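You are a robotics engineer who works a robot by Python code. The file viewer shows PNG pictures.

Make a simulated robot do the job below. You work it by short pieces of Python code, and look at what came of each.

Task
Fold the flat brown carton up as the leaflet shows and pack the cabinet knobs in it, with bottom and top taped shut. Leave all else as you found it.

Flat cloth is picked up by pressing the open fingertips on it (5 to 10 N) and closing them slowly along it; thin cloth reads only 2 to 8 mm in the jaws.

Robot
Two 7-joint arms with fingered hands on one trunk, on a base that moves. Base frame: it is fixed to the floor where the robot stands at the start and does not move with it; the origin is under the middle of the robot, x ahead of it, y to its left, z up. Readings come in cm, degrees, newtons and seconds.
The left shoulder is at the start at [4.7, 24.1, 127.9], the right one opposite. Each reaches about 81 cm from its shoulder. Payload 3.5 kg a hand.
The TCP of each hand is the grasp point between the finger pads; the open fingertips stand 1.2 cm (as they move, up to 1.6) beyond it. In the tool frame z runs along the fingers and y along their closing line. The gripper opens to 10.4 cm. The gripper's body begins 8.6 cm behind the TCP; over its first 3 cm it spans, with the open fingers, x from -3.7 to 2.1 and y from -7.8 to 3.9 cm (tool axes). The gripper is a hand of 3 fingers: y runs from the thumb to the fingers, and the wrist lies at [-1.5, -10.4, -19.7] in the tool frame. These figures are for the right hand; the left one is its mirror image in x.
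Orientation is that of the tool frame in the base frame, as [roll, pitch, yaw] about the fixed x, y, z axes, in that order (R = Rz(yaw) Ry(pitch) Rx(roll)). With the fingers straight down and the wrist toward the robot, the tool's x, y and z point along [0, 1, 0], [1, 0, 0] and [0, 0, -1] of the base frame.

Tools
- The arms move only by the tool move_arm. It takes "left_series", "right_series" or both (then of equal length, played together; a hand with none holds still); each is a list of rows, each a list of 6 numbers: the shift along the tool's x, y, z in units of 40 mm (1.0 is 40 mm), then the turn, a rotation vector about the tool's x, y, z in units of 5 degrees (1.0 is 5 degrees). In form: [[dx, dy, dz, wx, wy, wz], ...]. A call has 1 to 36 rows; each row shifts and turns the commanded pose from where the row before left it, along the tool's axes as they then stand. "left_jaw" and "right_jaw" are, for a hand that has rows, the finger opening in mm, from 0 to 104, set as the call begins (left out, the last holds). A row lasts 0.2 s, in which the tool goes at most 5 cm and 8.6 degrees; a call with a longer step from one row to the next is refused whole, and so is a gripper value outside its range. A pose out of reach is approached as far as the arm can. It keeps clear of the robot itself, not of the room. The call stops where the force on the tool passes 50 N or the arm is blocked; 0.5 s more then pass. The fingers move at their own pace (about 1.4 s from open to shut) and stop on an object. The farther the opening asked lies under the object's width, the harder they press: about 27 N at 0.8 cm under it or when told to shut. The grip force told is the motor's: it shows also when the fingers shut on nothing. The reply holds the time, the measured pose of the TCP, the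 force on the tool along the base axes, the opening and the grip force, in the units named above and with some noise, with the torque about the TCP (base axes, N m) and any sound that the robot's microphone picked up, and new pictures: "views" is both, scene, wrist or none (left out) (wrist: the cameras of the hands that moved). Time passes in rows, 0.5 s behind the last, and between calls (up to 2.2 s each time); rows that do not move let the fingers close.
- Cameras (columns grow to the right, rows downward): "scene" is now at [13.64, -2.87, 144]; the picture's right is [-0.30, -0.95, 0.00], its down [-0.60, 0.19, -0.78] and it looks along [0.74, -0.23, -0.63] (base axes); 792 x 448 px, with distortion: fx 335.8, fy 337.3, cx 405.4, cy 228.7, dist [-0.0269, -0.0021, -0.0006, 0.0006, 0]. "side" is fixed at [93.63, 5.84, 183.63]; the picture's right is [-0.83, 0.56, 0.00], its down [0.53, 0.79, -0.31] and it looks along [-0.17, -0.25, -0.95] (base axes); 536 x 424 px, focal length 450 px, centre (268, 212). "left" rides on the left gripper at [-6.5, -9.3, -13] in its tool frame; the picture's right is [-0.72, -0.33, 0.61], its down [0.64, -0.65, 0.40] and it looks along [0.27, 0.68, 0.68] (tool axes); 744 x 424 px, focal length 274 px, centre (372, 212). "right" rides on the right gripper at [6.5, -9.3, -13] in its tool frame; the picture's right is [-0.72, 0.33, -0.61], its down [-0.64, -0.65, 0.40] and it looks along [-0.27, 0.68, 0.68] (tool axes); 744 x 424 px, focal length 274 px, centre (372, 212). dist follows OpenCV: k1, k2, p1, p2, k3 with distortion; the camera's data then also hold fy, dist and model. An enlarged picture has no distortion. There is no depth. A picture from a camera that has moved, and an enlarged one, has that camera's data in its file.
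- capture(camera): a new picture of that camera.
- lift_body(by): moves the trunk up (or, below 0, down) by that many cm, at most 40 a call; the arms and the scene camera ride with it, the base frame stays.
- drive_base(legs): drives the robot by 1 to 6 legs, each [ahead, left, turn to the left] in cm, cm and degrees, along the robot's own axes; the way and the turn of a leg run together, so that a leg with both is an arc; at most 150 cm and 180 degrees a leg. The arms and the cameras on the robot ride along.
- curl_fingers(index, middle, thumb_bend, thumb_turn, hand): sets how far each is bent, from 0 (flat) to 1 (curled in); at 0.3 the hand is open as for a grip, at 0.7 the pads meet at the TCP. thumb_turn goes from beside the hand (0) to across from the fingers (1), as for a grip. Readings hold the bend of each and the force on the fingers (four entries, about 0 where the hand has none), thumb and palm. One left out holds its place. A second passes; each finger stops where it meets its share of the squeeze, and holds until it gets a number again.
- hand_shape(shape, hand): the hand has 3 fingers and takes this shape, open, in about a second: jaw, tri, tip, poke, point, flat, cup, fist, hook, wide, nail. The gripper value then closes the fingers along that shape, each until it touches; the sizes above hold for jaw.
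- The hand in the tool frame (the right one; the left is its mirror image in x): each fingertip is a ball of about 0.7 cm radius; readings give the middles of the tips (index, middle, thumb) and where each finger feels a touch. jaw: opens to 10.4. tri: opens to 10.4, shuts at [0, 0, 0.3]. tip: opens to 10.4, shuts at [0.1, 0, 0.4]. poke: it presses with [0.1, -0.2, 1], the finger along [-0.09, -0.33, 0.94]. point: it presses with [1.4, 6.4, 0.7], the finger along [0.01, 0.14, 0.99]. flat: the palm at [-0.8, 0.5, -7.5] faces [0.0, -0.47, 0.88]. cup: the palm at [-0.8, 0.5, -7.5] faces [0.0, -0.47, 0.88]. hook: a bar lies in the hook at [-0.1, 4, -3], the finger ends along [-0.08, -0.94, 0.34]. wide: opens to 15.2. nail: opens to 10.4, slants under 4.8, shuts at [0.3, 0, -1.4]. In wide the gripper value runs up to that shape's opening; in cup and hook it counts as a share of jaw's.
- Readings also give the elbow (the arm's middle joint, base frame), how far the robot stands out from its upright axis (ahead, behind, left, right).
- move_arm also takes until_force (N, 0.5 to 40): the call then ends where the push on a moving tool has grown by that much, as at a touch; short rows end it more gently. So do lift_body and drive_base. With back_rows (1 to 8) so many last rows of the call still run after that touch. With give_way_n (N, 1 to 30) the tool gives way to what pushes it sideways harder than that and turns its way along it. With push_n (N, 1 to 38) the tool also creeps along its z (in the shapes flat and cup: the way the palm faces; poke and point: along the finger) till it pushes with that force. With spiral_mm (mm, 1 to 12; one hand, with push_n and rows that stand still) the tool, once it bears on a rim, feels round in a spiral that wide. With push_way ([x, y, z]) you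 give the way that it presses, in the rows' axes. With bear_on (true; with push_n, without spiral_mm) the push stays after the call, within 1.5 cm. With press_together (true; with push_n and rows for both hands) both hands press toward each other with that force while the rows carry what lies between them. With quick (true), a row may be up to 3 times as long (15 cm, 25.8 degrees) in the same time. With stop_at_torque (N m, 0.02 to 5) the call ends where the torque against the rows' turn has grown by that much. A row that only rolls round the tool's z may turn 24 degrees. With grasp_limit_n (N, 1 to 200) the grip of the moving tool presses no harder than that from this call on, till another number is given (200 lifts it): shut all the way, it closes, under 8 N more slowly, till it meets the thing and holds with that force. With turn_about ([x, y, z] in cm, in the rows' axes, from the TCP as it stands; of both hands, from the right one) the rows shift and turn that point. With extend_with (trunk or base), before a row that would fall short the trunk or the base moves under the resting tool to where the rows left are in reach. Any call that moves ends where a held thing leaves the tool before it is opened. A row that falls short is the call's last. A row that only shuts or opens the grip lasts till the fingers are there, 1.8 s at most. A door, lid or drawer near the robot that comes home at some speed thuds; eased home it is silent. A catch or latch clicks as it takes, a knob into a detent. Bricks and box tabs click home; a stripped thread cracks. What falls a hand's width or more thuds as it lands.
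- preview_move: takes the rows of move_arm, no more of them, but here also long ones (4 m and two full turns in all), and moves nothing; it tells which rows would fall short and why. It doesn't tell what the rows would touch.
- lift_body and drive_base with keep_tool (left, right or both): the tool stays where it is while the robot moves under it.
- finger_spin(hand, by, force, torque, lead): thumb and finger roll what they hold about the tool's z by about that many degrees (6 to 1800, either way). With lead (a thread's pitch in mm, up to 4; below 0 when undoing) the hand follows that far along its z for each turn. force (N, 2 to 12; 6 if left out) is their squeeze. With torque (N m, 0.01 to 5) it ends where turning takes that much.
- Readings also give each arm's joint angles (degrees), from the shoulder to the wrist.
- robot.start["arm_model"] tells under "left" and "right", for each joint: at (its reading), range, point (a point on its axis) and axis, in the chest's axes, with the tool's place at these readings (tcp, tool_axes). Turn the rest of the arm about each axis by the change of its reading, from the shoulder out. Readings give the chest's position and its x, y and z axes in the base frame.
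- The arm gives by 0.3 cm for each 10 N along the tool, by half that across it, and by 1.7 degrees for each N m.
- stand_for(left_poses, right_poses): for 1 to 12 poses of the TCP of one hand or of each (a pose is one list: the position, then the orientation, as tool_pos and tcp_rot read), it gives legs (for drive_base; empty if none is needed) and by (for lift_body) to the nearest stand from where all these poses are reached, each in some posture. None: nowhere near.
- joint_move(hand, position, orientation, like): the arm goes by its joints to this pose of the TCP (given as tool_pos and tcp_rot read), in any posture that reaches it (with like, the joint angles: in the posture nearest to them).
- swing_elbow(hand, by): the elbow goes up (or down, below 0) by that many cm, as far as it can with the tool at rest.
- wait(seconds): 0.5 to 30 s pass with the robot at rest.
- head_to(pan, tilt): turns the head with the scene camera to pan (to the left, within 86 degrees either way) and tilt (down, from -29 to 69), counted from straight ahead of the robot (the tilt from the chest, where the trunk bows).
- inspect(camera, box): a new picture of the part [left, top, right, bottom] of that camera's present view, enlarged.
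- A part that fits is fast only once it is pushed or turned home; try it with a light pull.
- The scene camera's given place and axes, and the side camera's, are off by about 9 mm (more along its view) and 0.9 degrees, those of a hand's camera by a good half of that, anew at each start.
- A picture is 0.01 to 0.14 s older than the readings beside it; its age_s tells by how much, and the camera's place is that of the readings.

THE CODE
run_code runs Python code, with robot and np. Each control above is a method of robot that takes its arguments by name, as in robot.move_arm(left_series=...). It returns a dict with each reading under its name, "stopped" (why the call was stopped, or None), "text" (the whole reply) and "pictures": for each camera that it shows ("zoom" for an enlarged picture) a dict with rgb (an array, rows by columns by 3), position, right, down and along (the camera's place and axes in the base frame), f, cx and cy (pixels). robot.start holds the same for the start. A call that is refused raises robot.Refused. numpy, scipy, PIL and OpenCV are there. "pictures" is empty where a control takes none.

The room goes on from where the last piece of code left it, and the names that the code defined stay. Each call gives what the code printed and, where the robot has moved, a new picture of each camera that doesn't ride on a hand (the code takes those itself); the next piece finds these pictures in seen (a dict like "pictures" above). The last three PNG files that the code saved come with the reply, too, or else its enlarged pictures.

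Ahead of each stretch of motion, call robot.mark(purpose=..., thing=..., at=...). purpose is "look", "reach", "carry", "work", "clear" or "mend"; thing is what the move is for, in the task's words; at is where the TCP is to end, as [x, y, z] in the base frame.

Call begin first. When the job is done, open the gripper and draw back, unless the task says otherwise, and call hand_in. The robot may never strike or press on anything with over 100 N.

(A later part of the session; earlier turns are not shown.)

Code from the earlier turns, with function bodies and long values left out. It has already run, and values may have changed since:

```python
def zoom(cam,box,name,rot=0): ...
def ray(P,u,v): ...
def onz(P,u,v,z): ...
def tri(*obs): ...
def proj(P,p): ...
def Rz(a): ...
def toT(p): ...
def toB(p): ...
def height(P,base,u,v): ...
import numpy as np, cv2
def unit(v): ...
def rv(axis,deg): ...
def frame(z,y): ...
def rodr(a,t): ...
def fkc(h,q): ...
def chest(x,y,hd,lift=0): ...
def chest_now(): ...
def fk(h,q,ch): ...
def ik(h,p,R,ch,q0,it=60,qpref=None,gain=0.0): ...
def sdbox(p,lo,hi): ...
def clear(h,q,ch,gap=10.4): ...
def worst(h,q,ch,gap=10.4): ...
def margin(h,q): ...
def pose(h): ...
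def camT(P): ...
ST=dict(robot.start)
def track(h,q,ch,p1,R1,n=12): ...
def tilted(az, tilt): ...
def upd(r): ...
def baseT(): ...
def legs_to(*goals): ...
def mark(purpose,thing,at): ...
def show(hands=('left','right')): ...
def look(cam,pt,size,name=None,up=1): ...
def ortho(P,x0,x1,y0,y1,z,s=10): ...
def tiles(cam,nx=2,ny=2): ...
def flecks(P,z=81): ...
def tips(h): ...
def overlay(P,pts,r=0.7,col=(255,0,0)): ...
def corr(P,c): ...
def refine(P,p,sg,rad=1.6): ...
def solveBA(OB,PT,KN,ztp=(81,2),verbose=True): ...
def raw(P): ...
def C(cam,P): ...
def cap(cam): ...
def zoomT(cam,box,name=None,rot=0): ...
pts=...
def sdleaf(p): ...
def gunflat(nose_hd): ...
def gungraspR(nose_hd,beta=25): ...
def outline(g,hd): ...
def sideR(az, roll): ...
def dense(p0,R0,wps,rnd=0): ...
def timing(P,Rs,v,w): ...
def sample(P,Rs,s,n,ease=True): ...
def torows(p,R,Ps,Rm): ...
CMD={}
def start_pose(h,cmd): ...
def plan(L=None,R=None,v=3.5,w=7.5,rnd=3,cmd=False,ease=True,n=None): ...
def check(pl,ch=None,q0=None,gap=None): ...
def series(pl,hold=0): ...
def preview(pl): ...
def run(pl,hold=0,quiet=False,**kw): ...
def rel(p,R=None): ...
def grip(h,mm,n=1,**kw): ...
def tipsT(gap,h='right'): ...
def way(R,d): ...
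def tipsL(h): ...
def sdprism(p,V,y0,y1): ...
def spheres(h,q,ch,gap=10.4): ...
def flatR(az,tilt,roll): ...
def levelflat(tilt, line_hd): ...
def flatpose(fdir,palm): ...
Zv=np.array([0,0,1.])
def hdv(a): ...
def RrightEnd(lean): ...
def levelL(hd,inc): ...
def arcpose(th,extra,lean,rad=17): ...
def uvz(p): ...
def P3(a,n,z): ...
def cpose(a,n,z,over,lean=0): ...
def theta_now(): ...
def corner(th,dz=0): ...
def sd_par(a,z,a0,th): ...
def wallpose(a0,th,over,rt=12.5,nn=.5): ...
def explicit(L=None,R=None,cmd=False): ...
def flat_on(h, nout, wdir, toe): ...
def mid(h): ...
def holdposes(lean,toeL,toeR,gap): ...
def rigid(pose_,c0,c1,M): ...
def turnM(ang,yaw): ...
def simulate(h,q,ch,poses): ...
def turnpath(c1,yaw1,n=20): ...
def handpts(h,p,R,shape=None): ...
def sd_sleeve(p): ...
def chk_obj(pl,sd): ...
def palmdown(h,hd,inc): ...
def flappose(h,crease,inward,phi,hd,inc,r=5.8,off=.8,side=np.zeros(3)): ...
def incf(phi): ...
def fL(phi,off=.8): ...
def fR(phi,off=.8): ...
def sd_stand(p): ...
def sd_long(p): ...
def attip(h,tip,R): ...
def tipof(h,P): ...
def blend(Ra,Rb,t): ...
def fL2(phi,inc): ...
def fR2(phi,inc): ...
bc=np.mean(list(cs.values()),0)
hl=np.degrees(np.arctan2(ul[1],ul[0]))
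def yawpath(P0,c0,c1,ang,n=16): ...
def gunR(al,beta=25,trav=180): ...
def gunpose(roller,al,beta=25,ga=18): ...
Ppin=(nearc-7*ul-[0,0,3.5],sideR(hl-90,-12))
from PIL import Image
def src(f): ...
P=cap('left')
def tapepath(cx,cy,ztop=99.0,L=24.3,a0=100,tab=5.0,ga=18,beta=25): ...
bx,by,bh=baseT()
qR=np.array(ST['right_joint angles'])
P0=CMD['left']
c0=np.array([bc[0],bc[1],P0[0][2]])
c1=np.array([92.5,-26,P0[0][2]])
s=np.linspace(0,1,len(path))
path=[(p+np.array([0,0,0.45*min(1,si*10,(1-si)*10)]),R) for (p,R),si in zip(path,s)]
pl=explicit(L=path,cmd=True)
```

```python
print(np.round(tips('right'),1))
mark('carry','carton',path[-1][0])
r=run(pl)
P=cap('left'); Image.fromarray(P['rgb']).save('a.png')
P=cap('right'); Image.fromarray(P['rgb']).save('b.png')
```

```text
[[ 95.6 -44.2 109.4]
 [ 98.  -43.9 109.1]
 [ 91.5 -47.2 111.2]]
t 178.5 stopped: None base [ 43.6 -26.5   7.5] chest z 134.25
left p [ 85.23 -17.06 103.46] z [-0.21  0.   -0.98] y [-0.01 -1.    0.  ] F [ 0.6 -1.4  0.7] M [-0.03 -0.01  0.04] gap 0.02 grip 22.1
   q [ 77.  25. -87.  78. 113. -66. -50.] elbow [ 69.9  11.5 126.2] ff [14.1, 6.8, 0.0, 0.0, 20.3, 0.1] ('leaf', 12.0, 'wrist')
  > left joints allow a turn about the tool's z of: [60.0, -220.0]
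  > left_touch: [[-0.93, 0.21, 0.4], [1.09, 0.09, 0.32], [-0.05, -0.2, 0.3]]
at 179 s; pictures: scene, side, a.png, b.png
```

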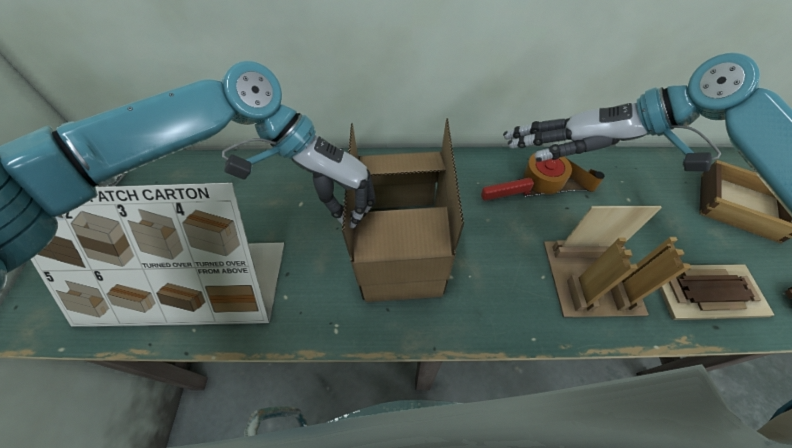

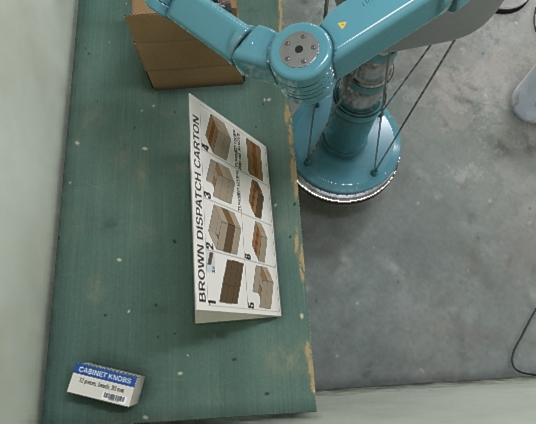

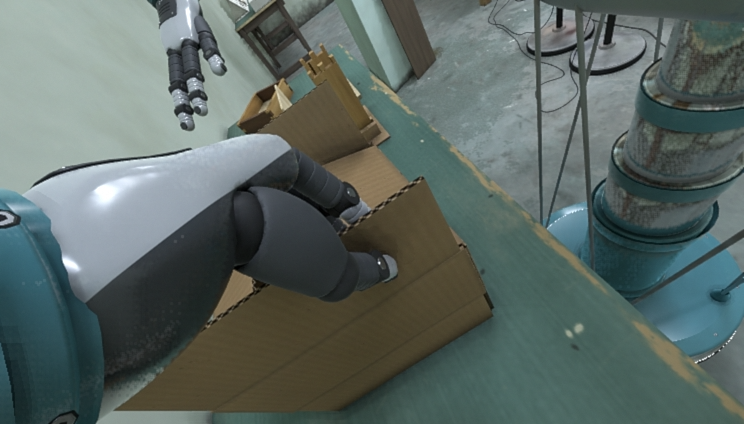

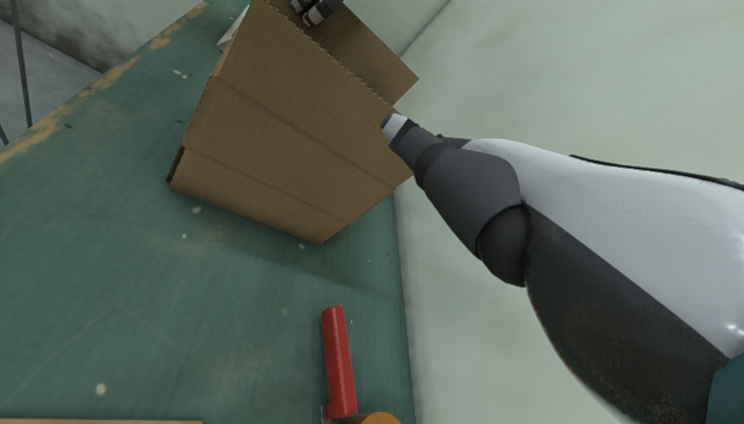

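```python
Z1=zoomT('scene',[320,100,490,320],'a.png')
Z2=zoomT('right',[150,0,440,260],'b.png')
print(Z1['rgb'].shape,Z2['rgb'].shape)
```

```text
(447, 792, 3) (424, 744, 3)
at 179 s; pictures: a.png, b.png
```

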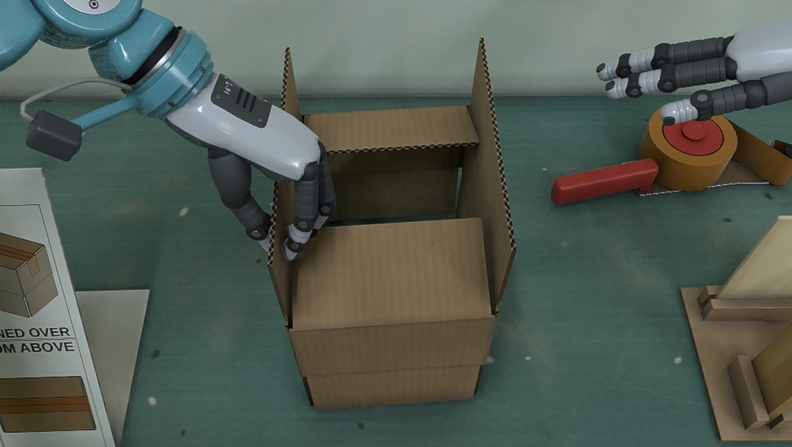

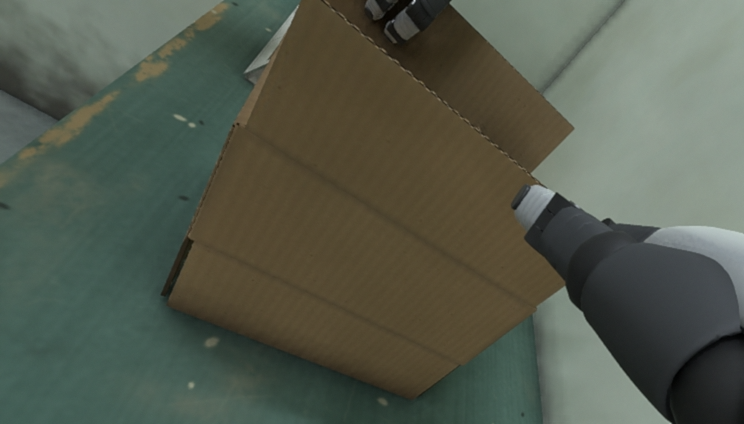

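```python
for n,(u,v),z in [('LF',(288,47),107.13),('RF',(482,38),107.13),('LN',(269,265),107.13),('RN',(516,250),107.13),
                  ('crLN',(288,329),98.5),('crRN',(496,316),98.5),('crLF',(303,114),98.5),('crRF',(470,105),98.5),
                  ('botLN',(314,409),80.05),('botRN',(474,399),80.05),('wbLN',(303,377),88.6),('wbRN',(485,365),88.6)]:
    print(n,np.round(onz(Z1,u,v,z),2))
for n,(u,v),z in [('crRN',(236,125),98.5),('crRF',(536,306),98.6),('botRN',(169,306),80.05),('botRF',(413,398),80.05),('wbRN',(189,238),88.6),('wbRF',(463,364),88.6),('LF',(574,128),107.13)]:
    print(n,np.round(onz(Z2,u,v,z),2))
print(tri((Z1,496,316),(Z2,236,125)),tri((Z1,485,365),(Z2,189,238)),tri((Z1,288,47),(Z2,574,128)))
```

```text
LF [103.49 -16.76 107.13]
RF [104.54 -34.17 107.13]
LN [ 80.38 -17.2  107.13]
RN [ 81.5  -34.85 107.13]
crLN [ 79.74 -17.44  98.5 ]
crRN [ 80.78 -34.39  98.5 ]
crLF [103.86 -17.07  98.5 ]
crRF [104.96 -33.89  98.5 ]
botLN [ 79.93 -17.64  80.05]
botRN [ 80.87 -34.34  80.05]
wbLN [ 79.83 -17.5   88.6 ]
wbRN [ 80.88 -34.57  88.6 ]
crRN [ 81.17 -34.64  98.5 ]
crRF [105.28 -33.6   98.6 ]
botRN [ 81.81 -34.53  80.05]
botRF [104.97 -33.72  80.05]
wbRN [ 81.27 -34.82  88.6 ]
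wbRF [105.18 -34.02  88.6 ]
LF [103.95 -16.26 107.13]
(array([ 81.04, -34.4 ,  98.26]), [0.12, 0.12]) (array([ 81.15, -34.58,  88.26]), [0.11, 0.11]) (array([103.65, -16.76, 107.15]), [0.12, 0.12])
at 179 s; pictures: none, as the robot has not moved
```

```python
Z3=zoomT('scene',[345,135,470,205],'a.png')
Z4=zoomT('scene',[340,195,470,270],'b.png')
```

```text
at 179 s; pictures: a.png, b.png
```

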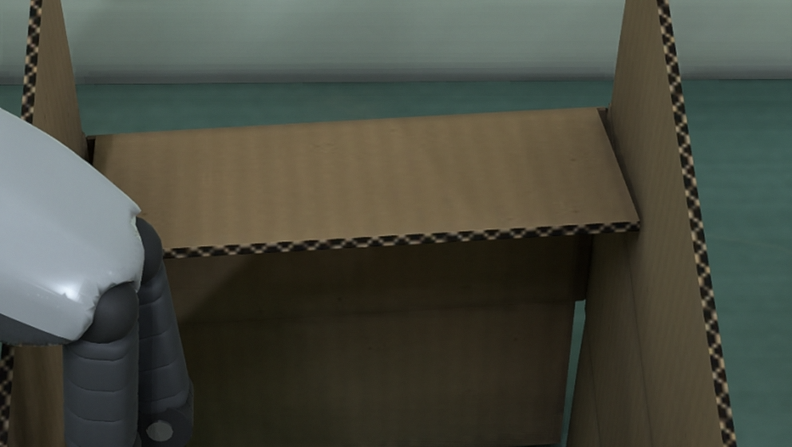

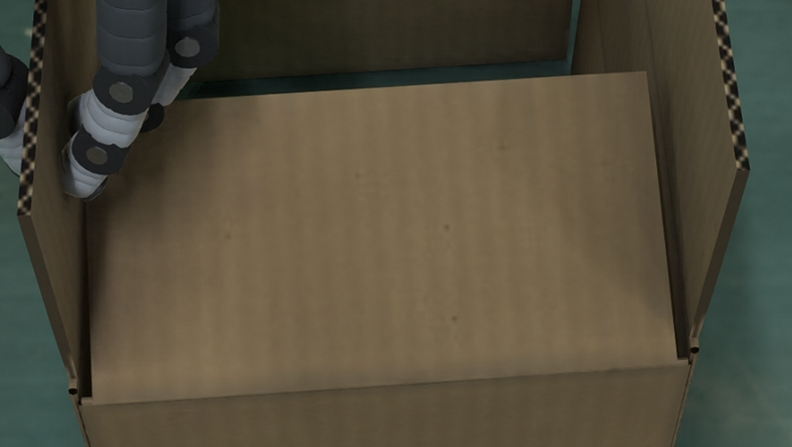

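```python
Yv=np.array([0,1.,0]); Xv=np.array([1.,0,0])
def RL(tau,rho=0,hd=-90):
    d=hdv(hd); t=np.radians(tau)
    y=d*np.cos(t)+Zv*np.sin(t); z=d*np.sin(t)-Zv*np.cos(t)
    R=frame(z,y)
    return rv(y,rho)@R
print(np.round(RL(0,0),2),np.round(RL(0,10),2),np.round(pose('left')[1],2))
def thumbpose(crease,inward,phi,R,gap,r=5.0,off=0.85):
    t=np.radians(phi); e=inward*np.sin(t)+Zv*np.cos(t); no=-inward*np.cos(t)+Zv*np.sin(t)
    tp=crease+r*e+off*no
    return (tp-R@tipsT(gap,'left')[2],R)
cL=np.array([92.5,-17.12,98.7]); cR=np.array([86.5,-34.28,98.7]); inL=-hdv(91.2); inR=hdv(91.2)
G=5.6
L0=thumbpose(cL,inL,0,RL(30,0,-88.8),G,off=1.3)
R0=flappose('right',cR,inR,-3,75,incf(0),r=5.8,off=1.6)
print(L0[0],R0[0],tipof('right',R0))
pl=plan(L=[L0],R=[R0],cmd=True,v=2.5,w=6)
check(pl)
for h in pl: print(h,np.round(pl[h][2],1).tolist())
print([np.round(tipof('right',P),1).tolist() for P in zip(pl['right'][2],pl['right'][3])])
ss=np.linspace(0,1,17)[1:]
phR=-3+ss*83; phL=np.interp(ss,[0,0.3,1],[0,22,66])
Lp=[thumbpose(cL,inL,a,RL(np.interp(a,[0,45,66,90],[30,25,20,0]),0,-88.8),G) for a in phL]
Rp=[flappose('right',cR,inR,a,75,incf(max(a,0)),r=5.8,off=0.8) for a in phR]
ch=chest_now()
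q=track('left',np.array(ST['left_joint angles']),ch,*L0)[0]; print(simulate('left',q,ch,Lp+[thumbpose(cL,inL,90,RL(t,0,-88.8),G) for t in (15,10,5,0)]))
q=track('right',np.array(ST['right_joint angles']),ch,*R0)[0]; print(simulate('right',q,ch,Rp))
for (p,R),a,b in list(zip(Lp,phL,phR))[::3]:
    f=p+R@tipsT(G,'left')[0]; d=f-np.array([f[0],-34.15,98.7]); print(round(a),round(b),np.round(f,1),'fing r/ang from right crease',round(np.linalg.norm(d),1),round(np.degrees(np.arctan2(d[1],d[2]))))
```

```text
[[ 1.  0.  0.]
 [ 0. -1.  0.]
 [ 0.  0. -1.]] [[ 0.98  0.    0.17]
 [ 0.   -1.    0.  ]
 [ 0.17  0.   -0.98]] [[ 0.98 -0.01 -0.21]
 [-0.01 -1.    0.  ]
 [-0.21  0.   -0.98]]
[ 92.53 -18.73 105.69] [ 83.67 -44.48  99.58] [ 86.54 -36.18 104.41]
left 7 rows; ik err 0.0 worst ('leaf', 5.6, 'wrist', 6) q [ 63.  24. -68.  63. 129. -61. -82.] elbow [ 68.   10.9 121.1]
right 7 rows; ik err 0.0 worst ('rack', 10.1, 'palm', 6) q [  7.  56. -18. 108. 100. -54. -55.] elbow [ 57.2 -73.7 116.9]
left [[86.0, -17.2, 103.8], [87.2, -17.5, 104.1], [88.4, -17.8, 104.5], [89.6, -18.0, 104.8], [90.7, -18.3, 105.2], [91.9, -18.6, 105.5], [92.5, -18.7, 105.7]]
right [[93.0, -52.2, 105.2], [91.3, -50.8, 104.2], [89.6, -49.4, 103.2], [87.9, -48.0, 102.2], [86.2, -46.6, 101.1], [84.5, -45.2, 100.1], [83.7, -44.5, 99.6]]
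[[96.1, -43.3, 108.6], [94.4, -42.0, 107.9], [92.6, -40.7, 107.1], [90.9, -39.4, 106.3], [89.1, -38.1, 105.6], [87.4, -36.8, 104.8], [86.5, -36.2, 104.4]]
(array([ 75.85,   6.11, -90.49,  56.94, 107.88, -54.83, -56.54]), {'step': 5, 'margin': 29, 'err': 0.01, 'min6': 53, 'worst': ('leaf', 6.0, 'wrist')})
(array([ 27.43,  46.36, -38.38, 116.39,  62.77, -68.01, -29.5 ]), {'step': 3, 'margin': 28, 'err': 0.0, 'min6': 53, 'worst': ('rack', 10.7, 'wrist')})
5 2 [ 92.  -22.9 107.1] fing r/ang from right crease 14.0 53
18 18 [ 92.  -24.2 106.8] fing r/ang from right crease 12.9 51
31 33 [ 92.1 -25.3 106.4] fing r/ang from right crease 11.7 49
42 49 [ 92.1 -26.3 105.8] fing r/ang from right crease 10.6 48
54 64 [ 92.1 -27.3 104.9] fing r/ang from right crease 9.3 48
66 80 [ 92.1 -28.  103.7] fing r/ang from right crease 7.9 51
at 179 s; pictures: none, as the robot has not moved
```

```python
L0=thumbpose(cL,inL,0,RL(27,0,-88.8),G,off=1.3)
pl=plan(L=[L0],R=[R0],cmd=True,v=2.5,w=6)
Ls=[CMD['left']]*2+list(zip(pl['left'][2],pl['left'][3])); Rs_=list(zip(pl['right'][2],pl['right'][3])); Rs_=Rs_+[Rs_[-1]]*2
pl=explicit(L=Ls,R=Rs_,cmd=True)
mark('reach','carton',L0[0])
r=run(pl,left_jaw=56,quiet=True)
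print(r['stopped'],np.round(tips('left'),1),np.round(tips('right'),1))
Lp=[thumbpose(cL,inL,a,RL(np.interp(a,[0,45,66,90],[27,23,18,0]),0,-88.8),G) for a in phL]
pl=explicit(L=Lp,R=Rp,cmd=True)
mark('work','carton',Lp[-1][0])
r=run(pl,until_force=11)
print(np.round(tips('left'),1),np.round(tips('right'),1))
Z1=zoomT('scene',[320,100,490,320],'a.png')
```

```text
None [[ 91.6 -22.  106.6]
 [ 93.3 -22.  106.5]
 [ 92.1 -15.7 103.3]] [[ 85.2 -36.5 104.9]
 [ 87.6 -36.  104.6]
 [ 81.4 -39.9 106.2]]
t 182.5 stopped: stopped in row 4 (right hand): the force on the tool changed by as much as was asked; the commanded pose now lies on the row's line, as far along as the tool got base [ 43.6 -26.5   7.5] chest z 134.28
left p [ 92.55 -19.59 105.27] z [ 0.01 -0.43 -0.9 ] y [ 0.02 -0.9   0.43] F [ 1.5  7.4 -0.4] M [ 0.11 -0.04 -0.08] gap 5.7 grip 0.1
   q [ 66.  24. -73.  66. 126. -58. -78.] elbow [ 68.8  10.6 122.1] ff [0.1, 0.0, 0.1, 0.1, 6.9, 0.1] ('leaf', 7.1, 'wrist')
right p [ 83.75 -43.03 100.17] z [ 0.03  0.29 -0.96] y [0.29 0.91 0.29] F [-2.5 -8.2  0.7] M [ 0.37 -0.1  -0.03] gap 0.0 grip 0.1
   q [  8.  56. -20. 112.  94. -52. -49.] elbow [ 57.8 -73.2 116.7] ff [0.0, 7.0, 0.0, 0.0, 0.1, 0.0] ('rack', 11.5, 'wrist')
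  > left joints allow a turn about the tool's z of: [40.0, -30.0]
  > right joints allow a turn about the tool's z of: [120.0, -170.0]
  > stopped in row 4 (right hand): the force on the tool changed by as much as was asked; the commanded pose now lies on the row's line, as far along as the tool got
  > left_touch: [-, -, [0.05, -3.32, 0.66]]
  > right_touch: [-, [-0.68, 11.25, -1.75], -]
[[ 92.  -22.9 106.5]
 [ 93.7 -22.9 106.4]
 [ 92.6 -16.3 103.4]] [[ 85.3 -34.7 105.3]
 [ 87.8 -34.2 104.8]
 [ 81.4 -38.1 106.6]]
at 183 s; pictures: scene, side, a.png
```

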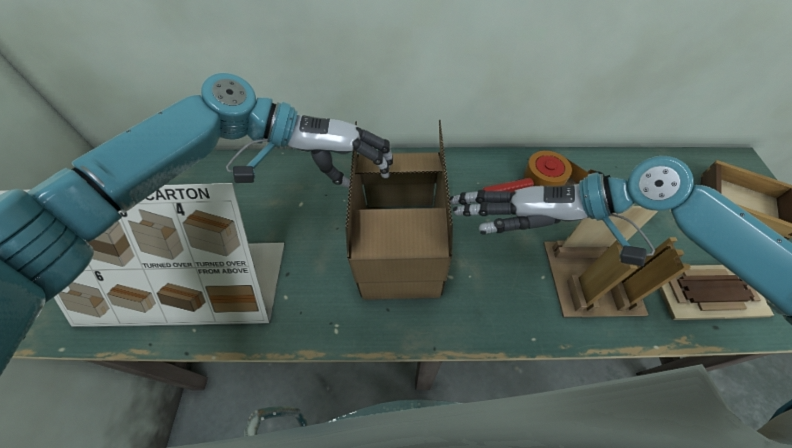

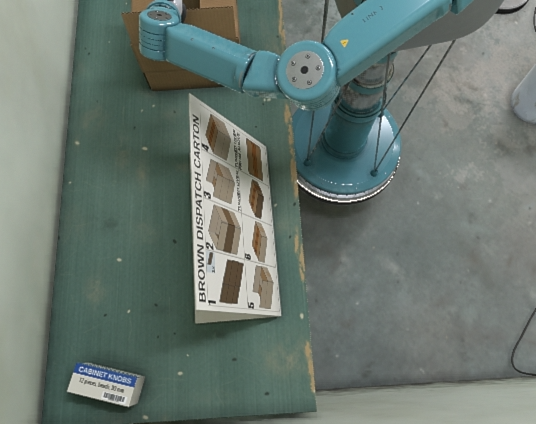

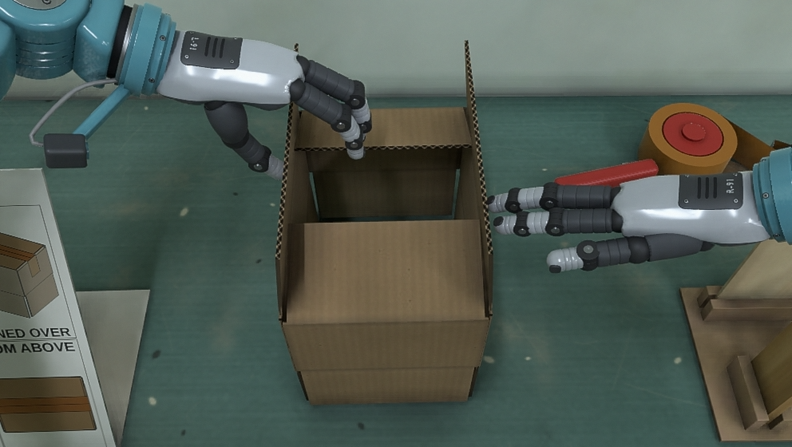

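```python
pL,RLc=CMD['left']; pR,RRc=CMD['right']
Hs=(np.array([92.3,-21.8,99.45]),RL(0,0,-15))
pl=plan(L=[(pL+np.array([0,0.2,1.2]),RLc),(np.array([92.5,-19.6,109.6]),RL(6,0,-58)),(np.array([92.3,-21.8,109.4]),RL(0,0,-18)),(Hs[0]+[0,0,3.0],Hs[1])],cmd=True,v=2.6,w=8,rnd=2)
n=len(pl['left'][2])
Rb=(pR+np.array([0,-1.3,0]),RRc)
Rs_=[(pR+np.array([0,-1.3*min(1,(i+1)/2),0]),RRc) for i in range(n)]
pl=explicit(L=list(zip(pl['left'][2],pl['left'][3])),R=Rs_,cmd=True)
check(pl,gap=10.4)
for p,R in zip(pl['left'][2],pl['left'][3]):
    print(np.round(p,1),'thumb',np.round(p+R@tipsT(10.4,'left')[2],1),'idx',np.round(p+R@tipsT(10.4,'left')[0],1))
```

```text
left 14 rows; ik err 0.01 worst ('leaf', 8.0, 'wrist', 0) q [  88.   15. -107.   95.   46.  -57.   76.] elbow [ 72.6   7.  131. ]
right 14 rows; ik err 0.0 worst ('rack', 11.1, 'palm', 1) q [  7.  57. -19. 111.  97. -53. -51.] elbow [ 57.4 -73.9 117.3]
[ 92.6 -19.4 106.3] thumb [ 92.3 -14.2 103.6] idx [ 92.2 -25.  108.6]
[ 92.5 -19.4 107.2] thumb [ 91.7 -14.1 104.9] idx [ 92.8 -25.1 109. ]
[ 92.5 -19.5 107.9] thumb [ 91.  -14.1 105.9] idx [ 93.5 -25.2 109.3]
[ 92.5 -19.5 108.5] thumb [ 90.4 -14.2 107. ] idx [ 94.1 -25.2 109.5]
[ 92.5 -19.6 109.2] thumb [ 89.8 -14.4 108.1] idx [ 94.7 -25.1 109.8]
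[ 92.5 -19.8 109.6] thumb [ 89.1 -15.  108.7] idx [ 95.4 -25.  109.8]
[ 92.4 -20.2 109.5] thumb [ 88.5 -15.9 108.8] idx [ 96.  -25.  109.7]
[ 92.4 -20.6 109.5] thumb [ 87.9 -16.8 108.9] idx [ 96.6 -24.9 109.5]
[ 92.4 -21.  109.5] thumb [ 87.4 -17.9 109. ] idx [ 97.  -24.7 109.4]
[ 92.3 -21.4 109.4] thumb [ 87.  -18.9 109.1] idx [ 97.5 -24.5 109.2]
[ 92.3 -21.8 108.6] thumb [ 86.7 -20.  108.4] idx [ 97.7 -24.2 108.3]
[ 92.3 -21.8 106.2] thumb [ 86.6 -20.1 105.9] idx [ 97.8 -24.1 105.8]
[ 92.3 -21.8 103.7] thumb [ 86.6 -20.2 103.4] idx [ 97.8 -24.  103.4]
[ 92.3 -21.8 102.4] thumb [ 86.6 -20.3 102.2] idx [ 97.9 -23.9 102.1]
at 183 s; pictures: none, as the robot has not moved
```

```python
Ls=list(zip(pl['left'][2],pl['left'][3]))+[(Hs[0]+[0,0,d],Hs[1]) for d in (1.8,0.8,0.2,-0.1)]
Rs_=Rs_+[Rs_[-1]]*4
pl=explicit(L=Ls,R=Rs_,cmd=True)
mark('work','carton',Hs[0])
r=run(pl,left_jaw=104)
print(np.round(tips('left'),1),np.round(tips('right'),1))
Z1=zoomT('scene',[320,100,490,320],'a.png')
P=cap('left'); Image.fromarray(P['rgb']).save('b.png')
```

```text
t 186.5 stopped: None base [ 43.6 -26.5   7.5] chest z 134.04
left p [ 92.08 -22.27  99.67] z [-0.   -0.01 -1.  ] y [ 0.96 -0.26 -0.  ] F [0.8 0.8 1.9] M [-0.02 -0.02 -0.02] gap 9.62 grip 0.1
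   q [  81.   15. -103.   93.   41.  -59.   73.] elbow [ 72.    6.8 127.4] ff [0.0, 1.4, 0.0, 0.1, 1.0, 0.0] ('leaf', 17.2, 'fore')
right p [ 83.79 -44.1  100.04] z [ 0.02  0.27 -0.96] y [0.28 0.92 0.27] F [-0.7 -0.3 -0.5] M [0.02 0.   0.01] gap 0.0 grip 0.0
   q [  8.  57. -20. 111.  95. -54. -50.] elbow [ 57.6 -73.8 117.2] ff [0.0, 0.1, 0.1, 0.0, 0.0, 0.0] ('rack', 11.4, 'palm')
  > left joints allow a turn about the tool's z of: [30.0, -100.0]
  > right joints allow a turn about the tool's z of: [120.0, -160.0]
  > left_touch: [-, [1.11, 6.17, 1.19], [-0.02, -5.93, 0.82]]
[[ 97.6 -24.4  99.4]
 [ 98.  -22.8  99.2]
 [ 86.4 -20.7  99.5]] [[ 85.3 -35.6 105. ]
 [ 87.8 -35.1 104.8]
 [ 81.5 -39.  106.4]]
at 187 s; pictures: scene, side, a.png, b.png
```

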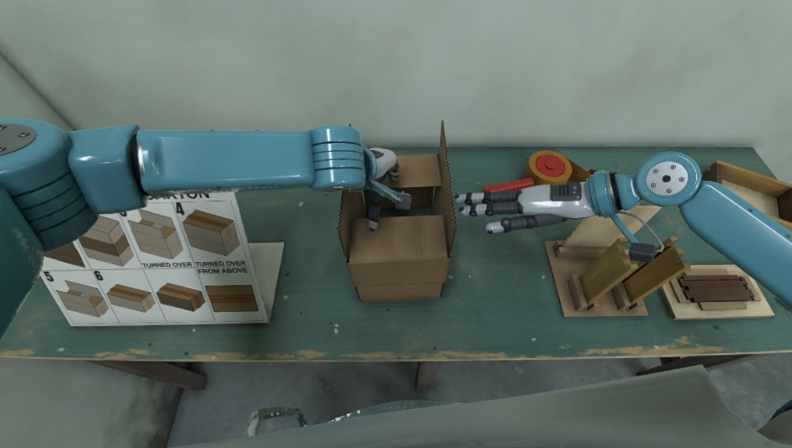

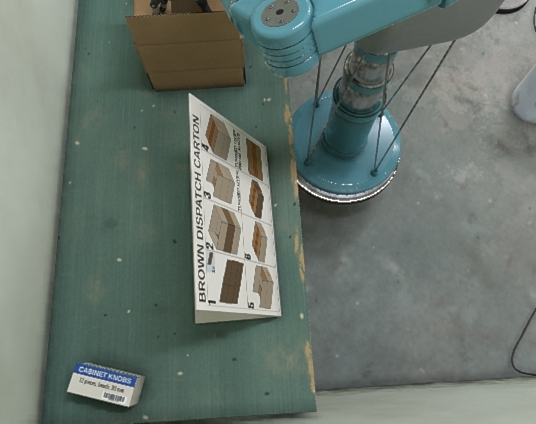

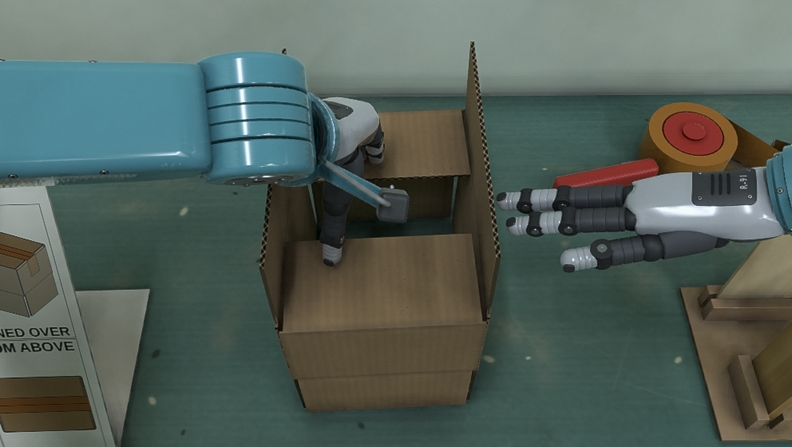

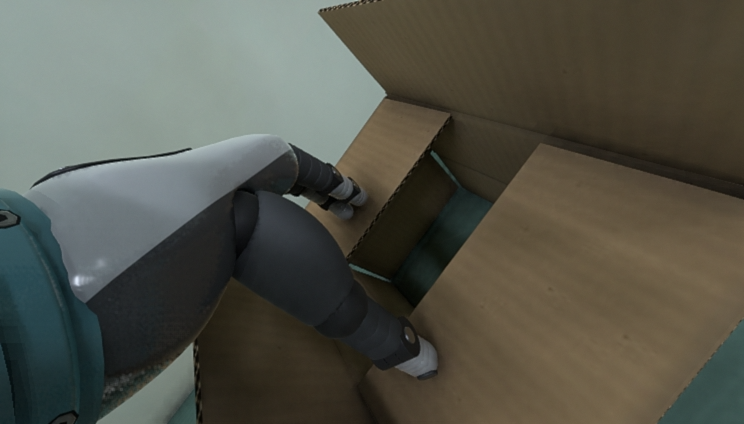

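```python
for n,(u,v),z in [('RF',(472,42),107.13),('RN',(499,256),107.13),('LN',(260,265),107.13),('LF',(284,49),107.13),('crLN',(279,331),98.5),('crRN',(487,321),98.5),('crRF',(467,110),98.5)]:
    print(n,np.round(onz(Z1,u,v,z),2))
crRN=onz(Z1,487,321,98.5); crRF=onz(Z1,467,110,98.5)
cR=np.array([86.5,np.interp(86.5,[crRN[0],crRF[0]],[crRN[1],crRF[1]]),98.7]); print(cR)
phR=np.linspace(0,52,11)[1:]
Rp=[flappose('right',cR,inR,a,75,incf(a),r=5.8,off=0.75) for a in phR]
pL,RLc=CMD['left']
Lp=[(pL+np.array([0,0,-0.7*min(1,(i+1)/2)]),RLc) for i in range(len(Rp))]
pl=explicit(L=Lp,R=Rp,cmd=True)
mark('work','carton',Rp[-1][0])
r=run(pl,until_force=9)
print(np.round(tips('left'),1),np.round(tips('right'),1))
Z1=zoomT('scene',[320,100,490,320],'a.png')
P=cap('left'); Image.fromarray(P['rgb']).save('b.png')
```

```text
RF [103.94 -33.2  107.13]
RN [ 80.96 -33.55 107.13]
LN [ 80.35 -16.56 107.13]
LF [103.16 -16.41 107.13]
crLN [ 79.54 -16.72  98.5 ]
crRN [ 80.29 -33.59  98.5 ]
crRF [104.21 -33.51  98.5 ]
[ 86.5  -33.57  98.7 ]
t 190.2 stopped: None base [ 43.6 -26.5   7.5] chest z 134.04
left p [ 92.1  -22.17  99.07] z [-0.   -0.01 -1.  ] y [ 0.97 -0.26 -0.  ] F [-0.8  1.2  3.1] M [ 0.   -0.1   0.03] gap 9.25 grip 0.0
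   q [  80.   15. -103.   92.   40.  -58.   74.] elbow [ 72.1   6.8 126.8] ff [0.1, 2.1, 0.0, 0.0, 0.9, 0.0] ('leaf', 16.8, 'fore')
right p [ 83.95 -38.59  99.71] z [ 0.05  0.1  -0.99] y [0.23 0.97 0.11] F [-0.2 -1.9  0.6] M [ 0.17 -0.06 -0.01] gap 0.0 grip 0.1
   q [ 22.  49. -33. 116.  72. -61. -32.] elbow [ 62.2 -70.2 115. ] ff [0.0, 2.6, 0.0, 0.0, 0.0, 0.0] ('rack', 14.1, 'fore')
  > left joints allow a turn about the tool's z of: [30.0, -100.0]
  > right joints allow a turn about the tool's z of: [120.0, -180.0]
  > left_touch: [-, [1.37, 6.14, 1.22], [-0.28, -5.8, 0.87]]
  > right_touch: [-, [-0.73, 11.46, -1.78], -]
[[ 97.7 -24.3  98.8]
 [ 98.  -22.7  98.6]
 [ 86.8 -20.8  99. ]] [[ 84.9 -29.3 103.1]
 [ 87.3 -28.7 102.8]
 [ 81.2 -32.6 104.9]]
at 191 s; pictures: scene, side, a.png, b.png
```

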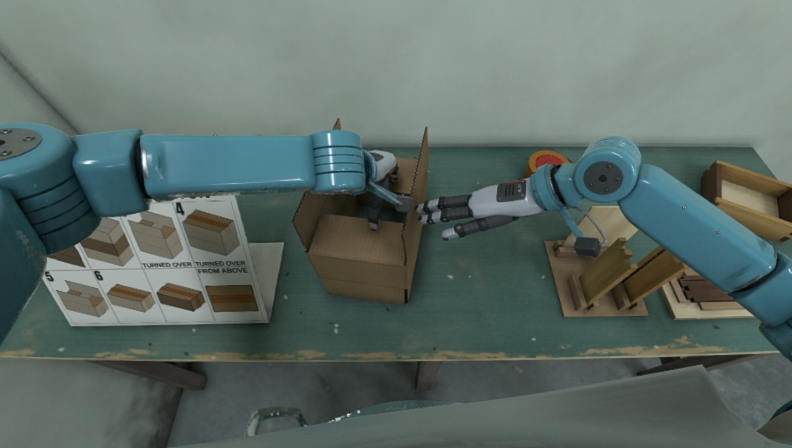

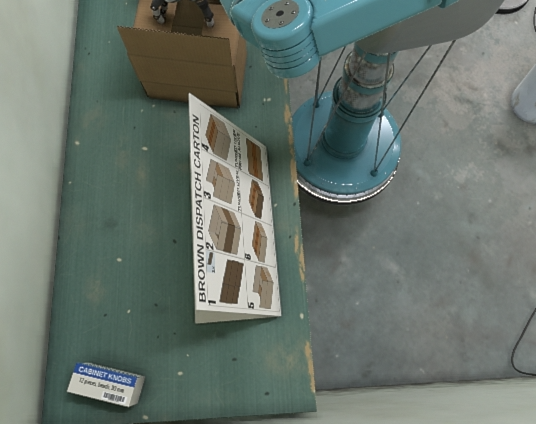

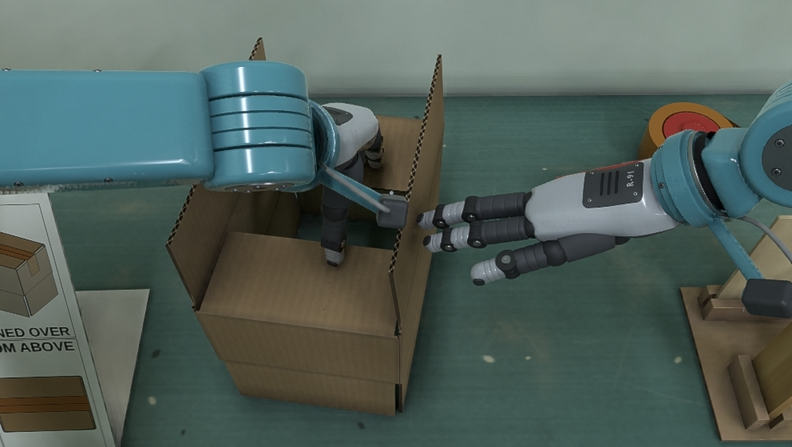

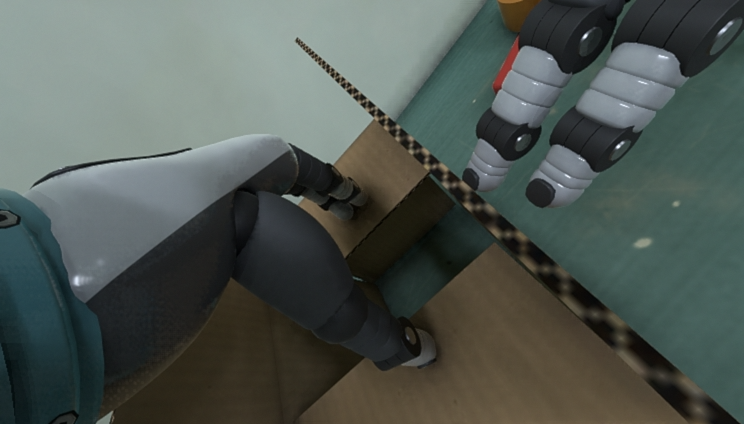

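```python
for n,(u,v),z in [('RF',(440,54),106.7),('RN',(391,270),106.7),('LN',(166,243),107.13),('LF',(261,38),107.13),('crLN',(195,311),98.5),('crRN',(398,337),98.5),('botLN',(241,396),80.05),('botRN',(403,413),80.05)]:
    print(n,np.round(onz(Z1,u,v,z),2))
Pr=cap('right'); Image.fromarray(Pr['rgb']).save('a.png')
Zs=zoomT('side',[100,0,270,125],'b.png')
```

```text
RF [102.88 -30.33 106.7 ]
RN [ 80.11 -25.84 106.7 ]
LN [ 82.3   -9.58 107.13]
LF [104.67 -14.23 107.13]
crLN [81.43 -9.66 98.5 ]
crRN [ 78.9  -26.34  98.5 ]
botLN [81.4  -9.9  80.05]
botRN [ 79.39 -26.88  80.05]
at 193 s; pictures: a.png, b.png
```

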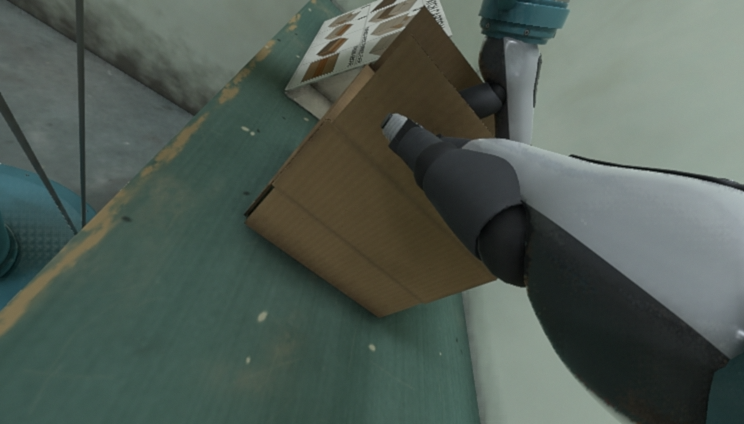

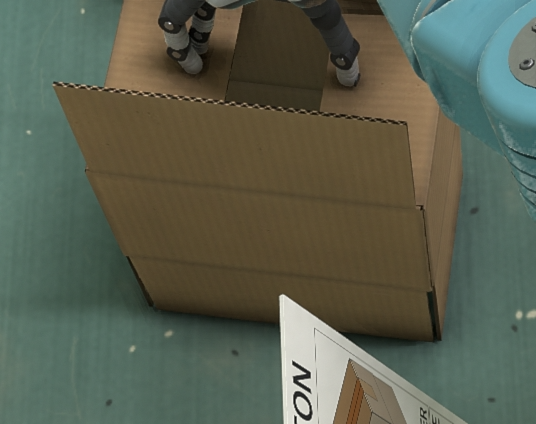

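```python
upd(robot.wait(seconds=0.5)); show()
Za=zoomT('scene',[370,200,440,310],'a.png')
Zb=zoomT('right',[230,0,450,240],'b.png')
Zc=zoomT('left',[400,130,744,424],'c.png')
```

```text
t 195.6 stopped: None base [ 43.6 -26.5   7.5] chest z 134.04
left p [ 92.07 -22.22  99.07] z [-0.   -0.01 -1.  ] y [ 0.96 -0.26 -0.  ] F [-1.2  1.1  1.6] M [ 0.   -0.07  0.01] gap 9.19 grip 0.0
   q [  80.   15. -103.   92.   40.  -58.   74.] elbow [ 72.3   7.  127.2] ff [0.0, 1.9, 0.0, 0.1, 1.1, 0.0] ('leaf', 16.9, 'fore')
right p [ 83.98 -38.56  99.54] z [ 0.05  0.09 -0.99] y [0.23 0.97 0.1 ] F [-0.4 -2.4  0.1] M [ 0.04 -0.    0.04] gap 0.0 grip 0.1
   q [ 22.  49. -33. 116.  72. -62. -31.] elbow [ 62.2 -70.2 115. ] ff [0.0, 1.7, 0.0, 0.0, 0.0, 0.1] ('rack', 14.1, 'fore')
  > left_touch: [-, [1.37, 6.19, 1.25], [-0.27, -5.93, 0.93]]
  > right_touch: [-, [-0.58, 11.54, -1.96], -]
at 197 s; pictures: scene, side, a.png, b.png, c.png
```

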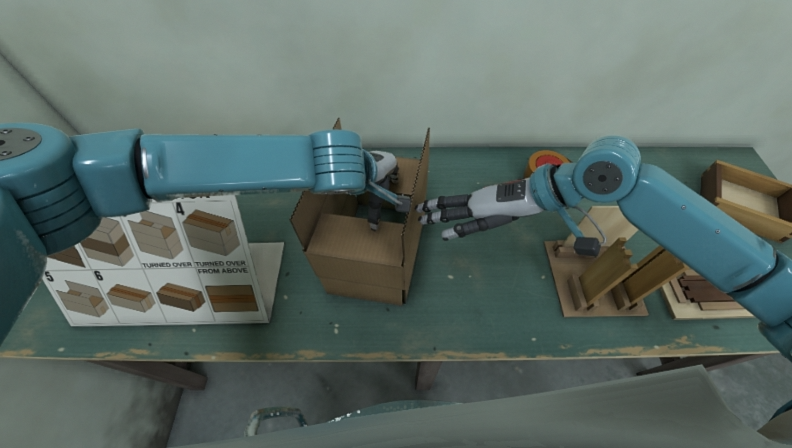

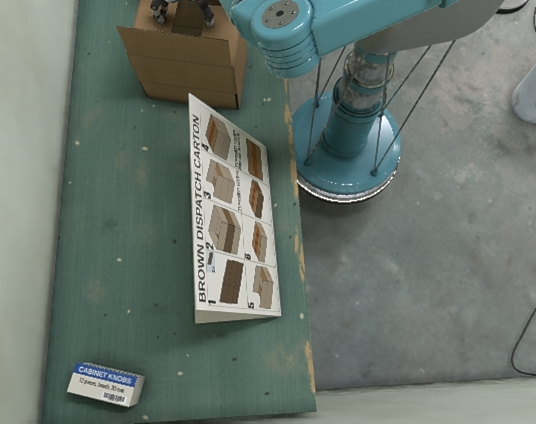

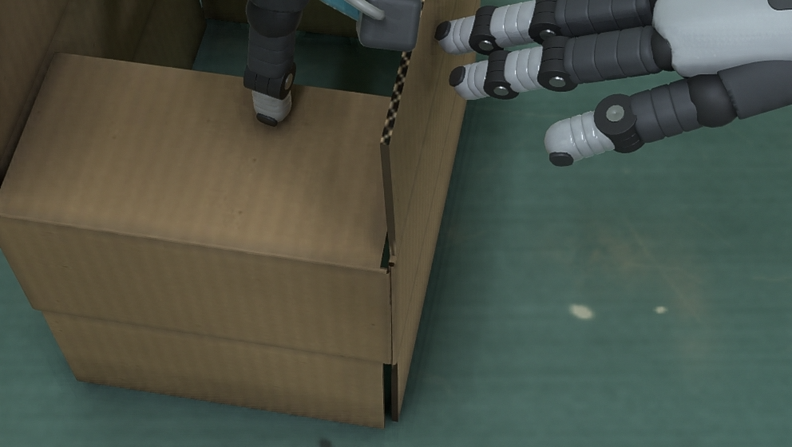

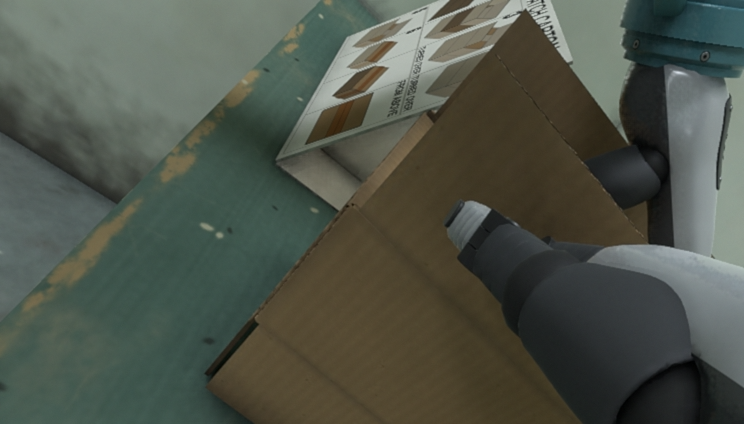

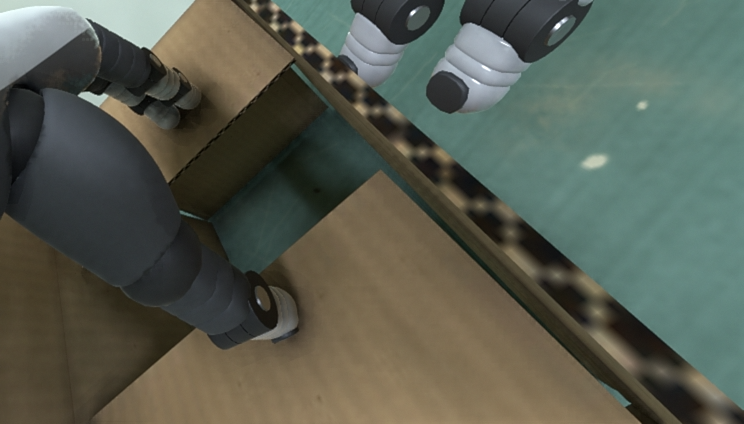

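```python
A,_e=tri((Za,386,142),(Zb,497,56)); print(A,_e)
B,_e=tri((Za,394,262),(Zb,353,206)); print(B,_e)
C,_e=tri((Za,395,363),(Zb,256,319)); print(C,_e)
D,_e=tri((Za,398,421),(Zb,207,387)); print(D,_e)
nn=hdv(90-11.2)
print([round(float(np.dot(P_-B,nn)),2) for P_ in (A,B,C,D)], 'phi',np.degrees(np.arctan2(np.dot(A-B,nn),A[2]-B[2])),'wall',np.degrees(np.arctan2(np.dot(B-C,nn),B[2]-C[2])))
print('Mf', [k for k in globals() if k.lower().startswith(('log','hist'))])
```

```text
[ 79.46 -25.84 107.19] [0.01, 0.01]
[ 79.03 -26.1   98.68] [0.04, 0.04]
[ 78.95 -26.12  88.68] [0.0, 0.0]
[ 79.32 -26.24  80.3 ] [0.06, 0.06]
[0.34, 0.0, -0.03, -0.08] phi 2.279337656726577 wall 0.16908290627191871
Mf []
at 197 s; pictures: none, as the robot has not moved
```

```python
Z1=zoomT('scene',[280,100,450,320],'a.png')
def cart(c,hd):
    c=np.array(c,float); u=hdv(hd); v=hdv(hd+90)
    return lambda x,y,z: np.array([*(c[:2]+u[:2]*x+v[:2]*y),z])
hd0=-11.8; c0=B[:2]+hdv(hd0)[:2]*11.8+hdv(hd0+90)[:2]*8.4; print(c0)
K0=cart(c0,hd0)
pts=[K0(x,y,z) for x in (-11.6,11.6) for y in (-8.4,8.4) for z in (107.13,)]+[K0(-12,y,98.5) for y in (-8.5,8.5)]
print([np.round(proj(Z1,p)) for p in pts])
G=4.6
def foldL(K,hd,phi,tau,off=0.85,r=5.6,x=0.3): return thumbpose(K(x,8.4,98.7),-hdv(hd+90),phi,RL(tau,0,hd-90),G,r=r,off=off)
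def foldR(K,hd,phi,off=0.85,r=6.2,x=-5.8): return flappose('right',K(x,-8.4,98.7),hdv(hd+90),phi,hd+78,incf(max(phi,0)),r=r,off=off)
L0=foldL(K0,hd0,0,10,off=1.7); R0=foldR(K0,hd0,0,off=1.25)
pL,RLc=CMD['left']; pR,RRc=CMD['right']
pl=plan(L=[(pL+[0,0,7.5],RLc),(np.array([92.6,-17.5,110.6]),RL(4,0,-60)),(L0[0]+[0,0,5.0],L0[1]),L0],cmd=True,v=3.0,w=8,rnd=2)
n=len(pl['left'][2])
Rs_=[(pR+(R0[0]-pR)*min(1,(i+1)/5)+np.array([-0.15,-0.8,0])*np.sin(np.pi*min(1,(i+1)/5)),blend(RRc,R0[1],min(1,(i+1)/5))) for i in range(n)]
pl=explicit(L=list(zip(pl['left'][2],pl['left'][3])),R=Rs_,cmd=True)
check(pl,gap=4.6)
def inK(p,c=c0,hd=hd0): d=p[:2]-c; return np.round([d@hdv(hd)[:2],d@hdv(hd+90)[:2],p[2]],1)
for p,R in zip(pl['left'][2],pl['left'][3]):
    print(np.round(p,1),'thumb',inK(p+R@tipsT(G,'left')[2]),'idx',inK(p+R@tipsT(G,'left')[0]))
print([inK(tipof('right',P)).tolist() for P in Rs_[:6]])
```

```text
Traceback (most recent call last):
  File "code111", line 1, in <module>
    Z1=zoomT('scene',[280,100,450,320],'a.png')
  File "code16", line 7, in zoomT
    def zoomT(cam,box,name=None,rot=0): return C(cam,_zoomT(cam,box,name,rot))
                                               ~^^^^^^^^^^^^^^^^^^^^^^^^^^^^^^
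TypeError: 'numpy.ndarray' object is not callable
at 199 s; pictures: a.png
```

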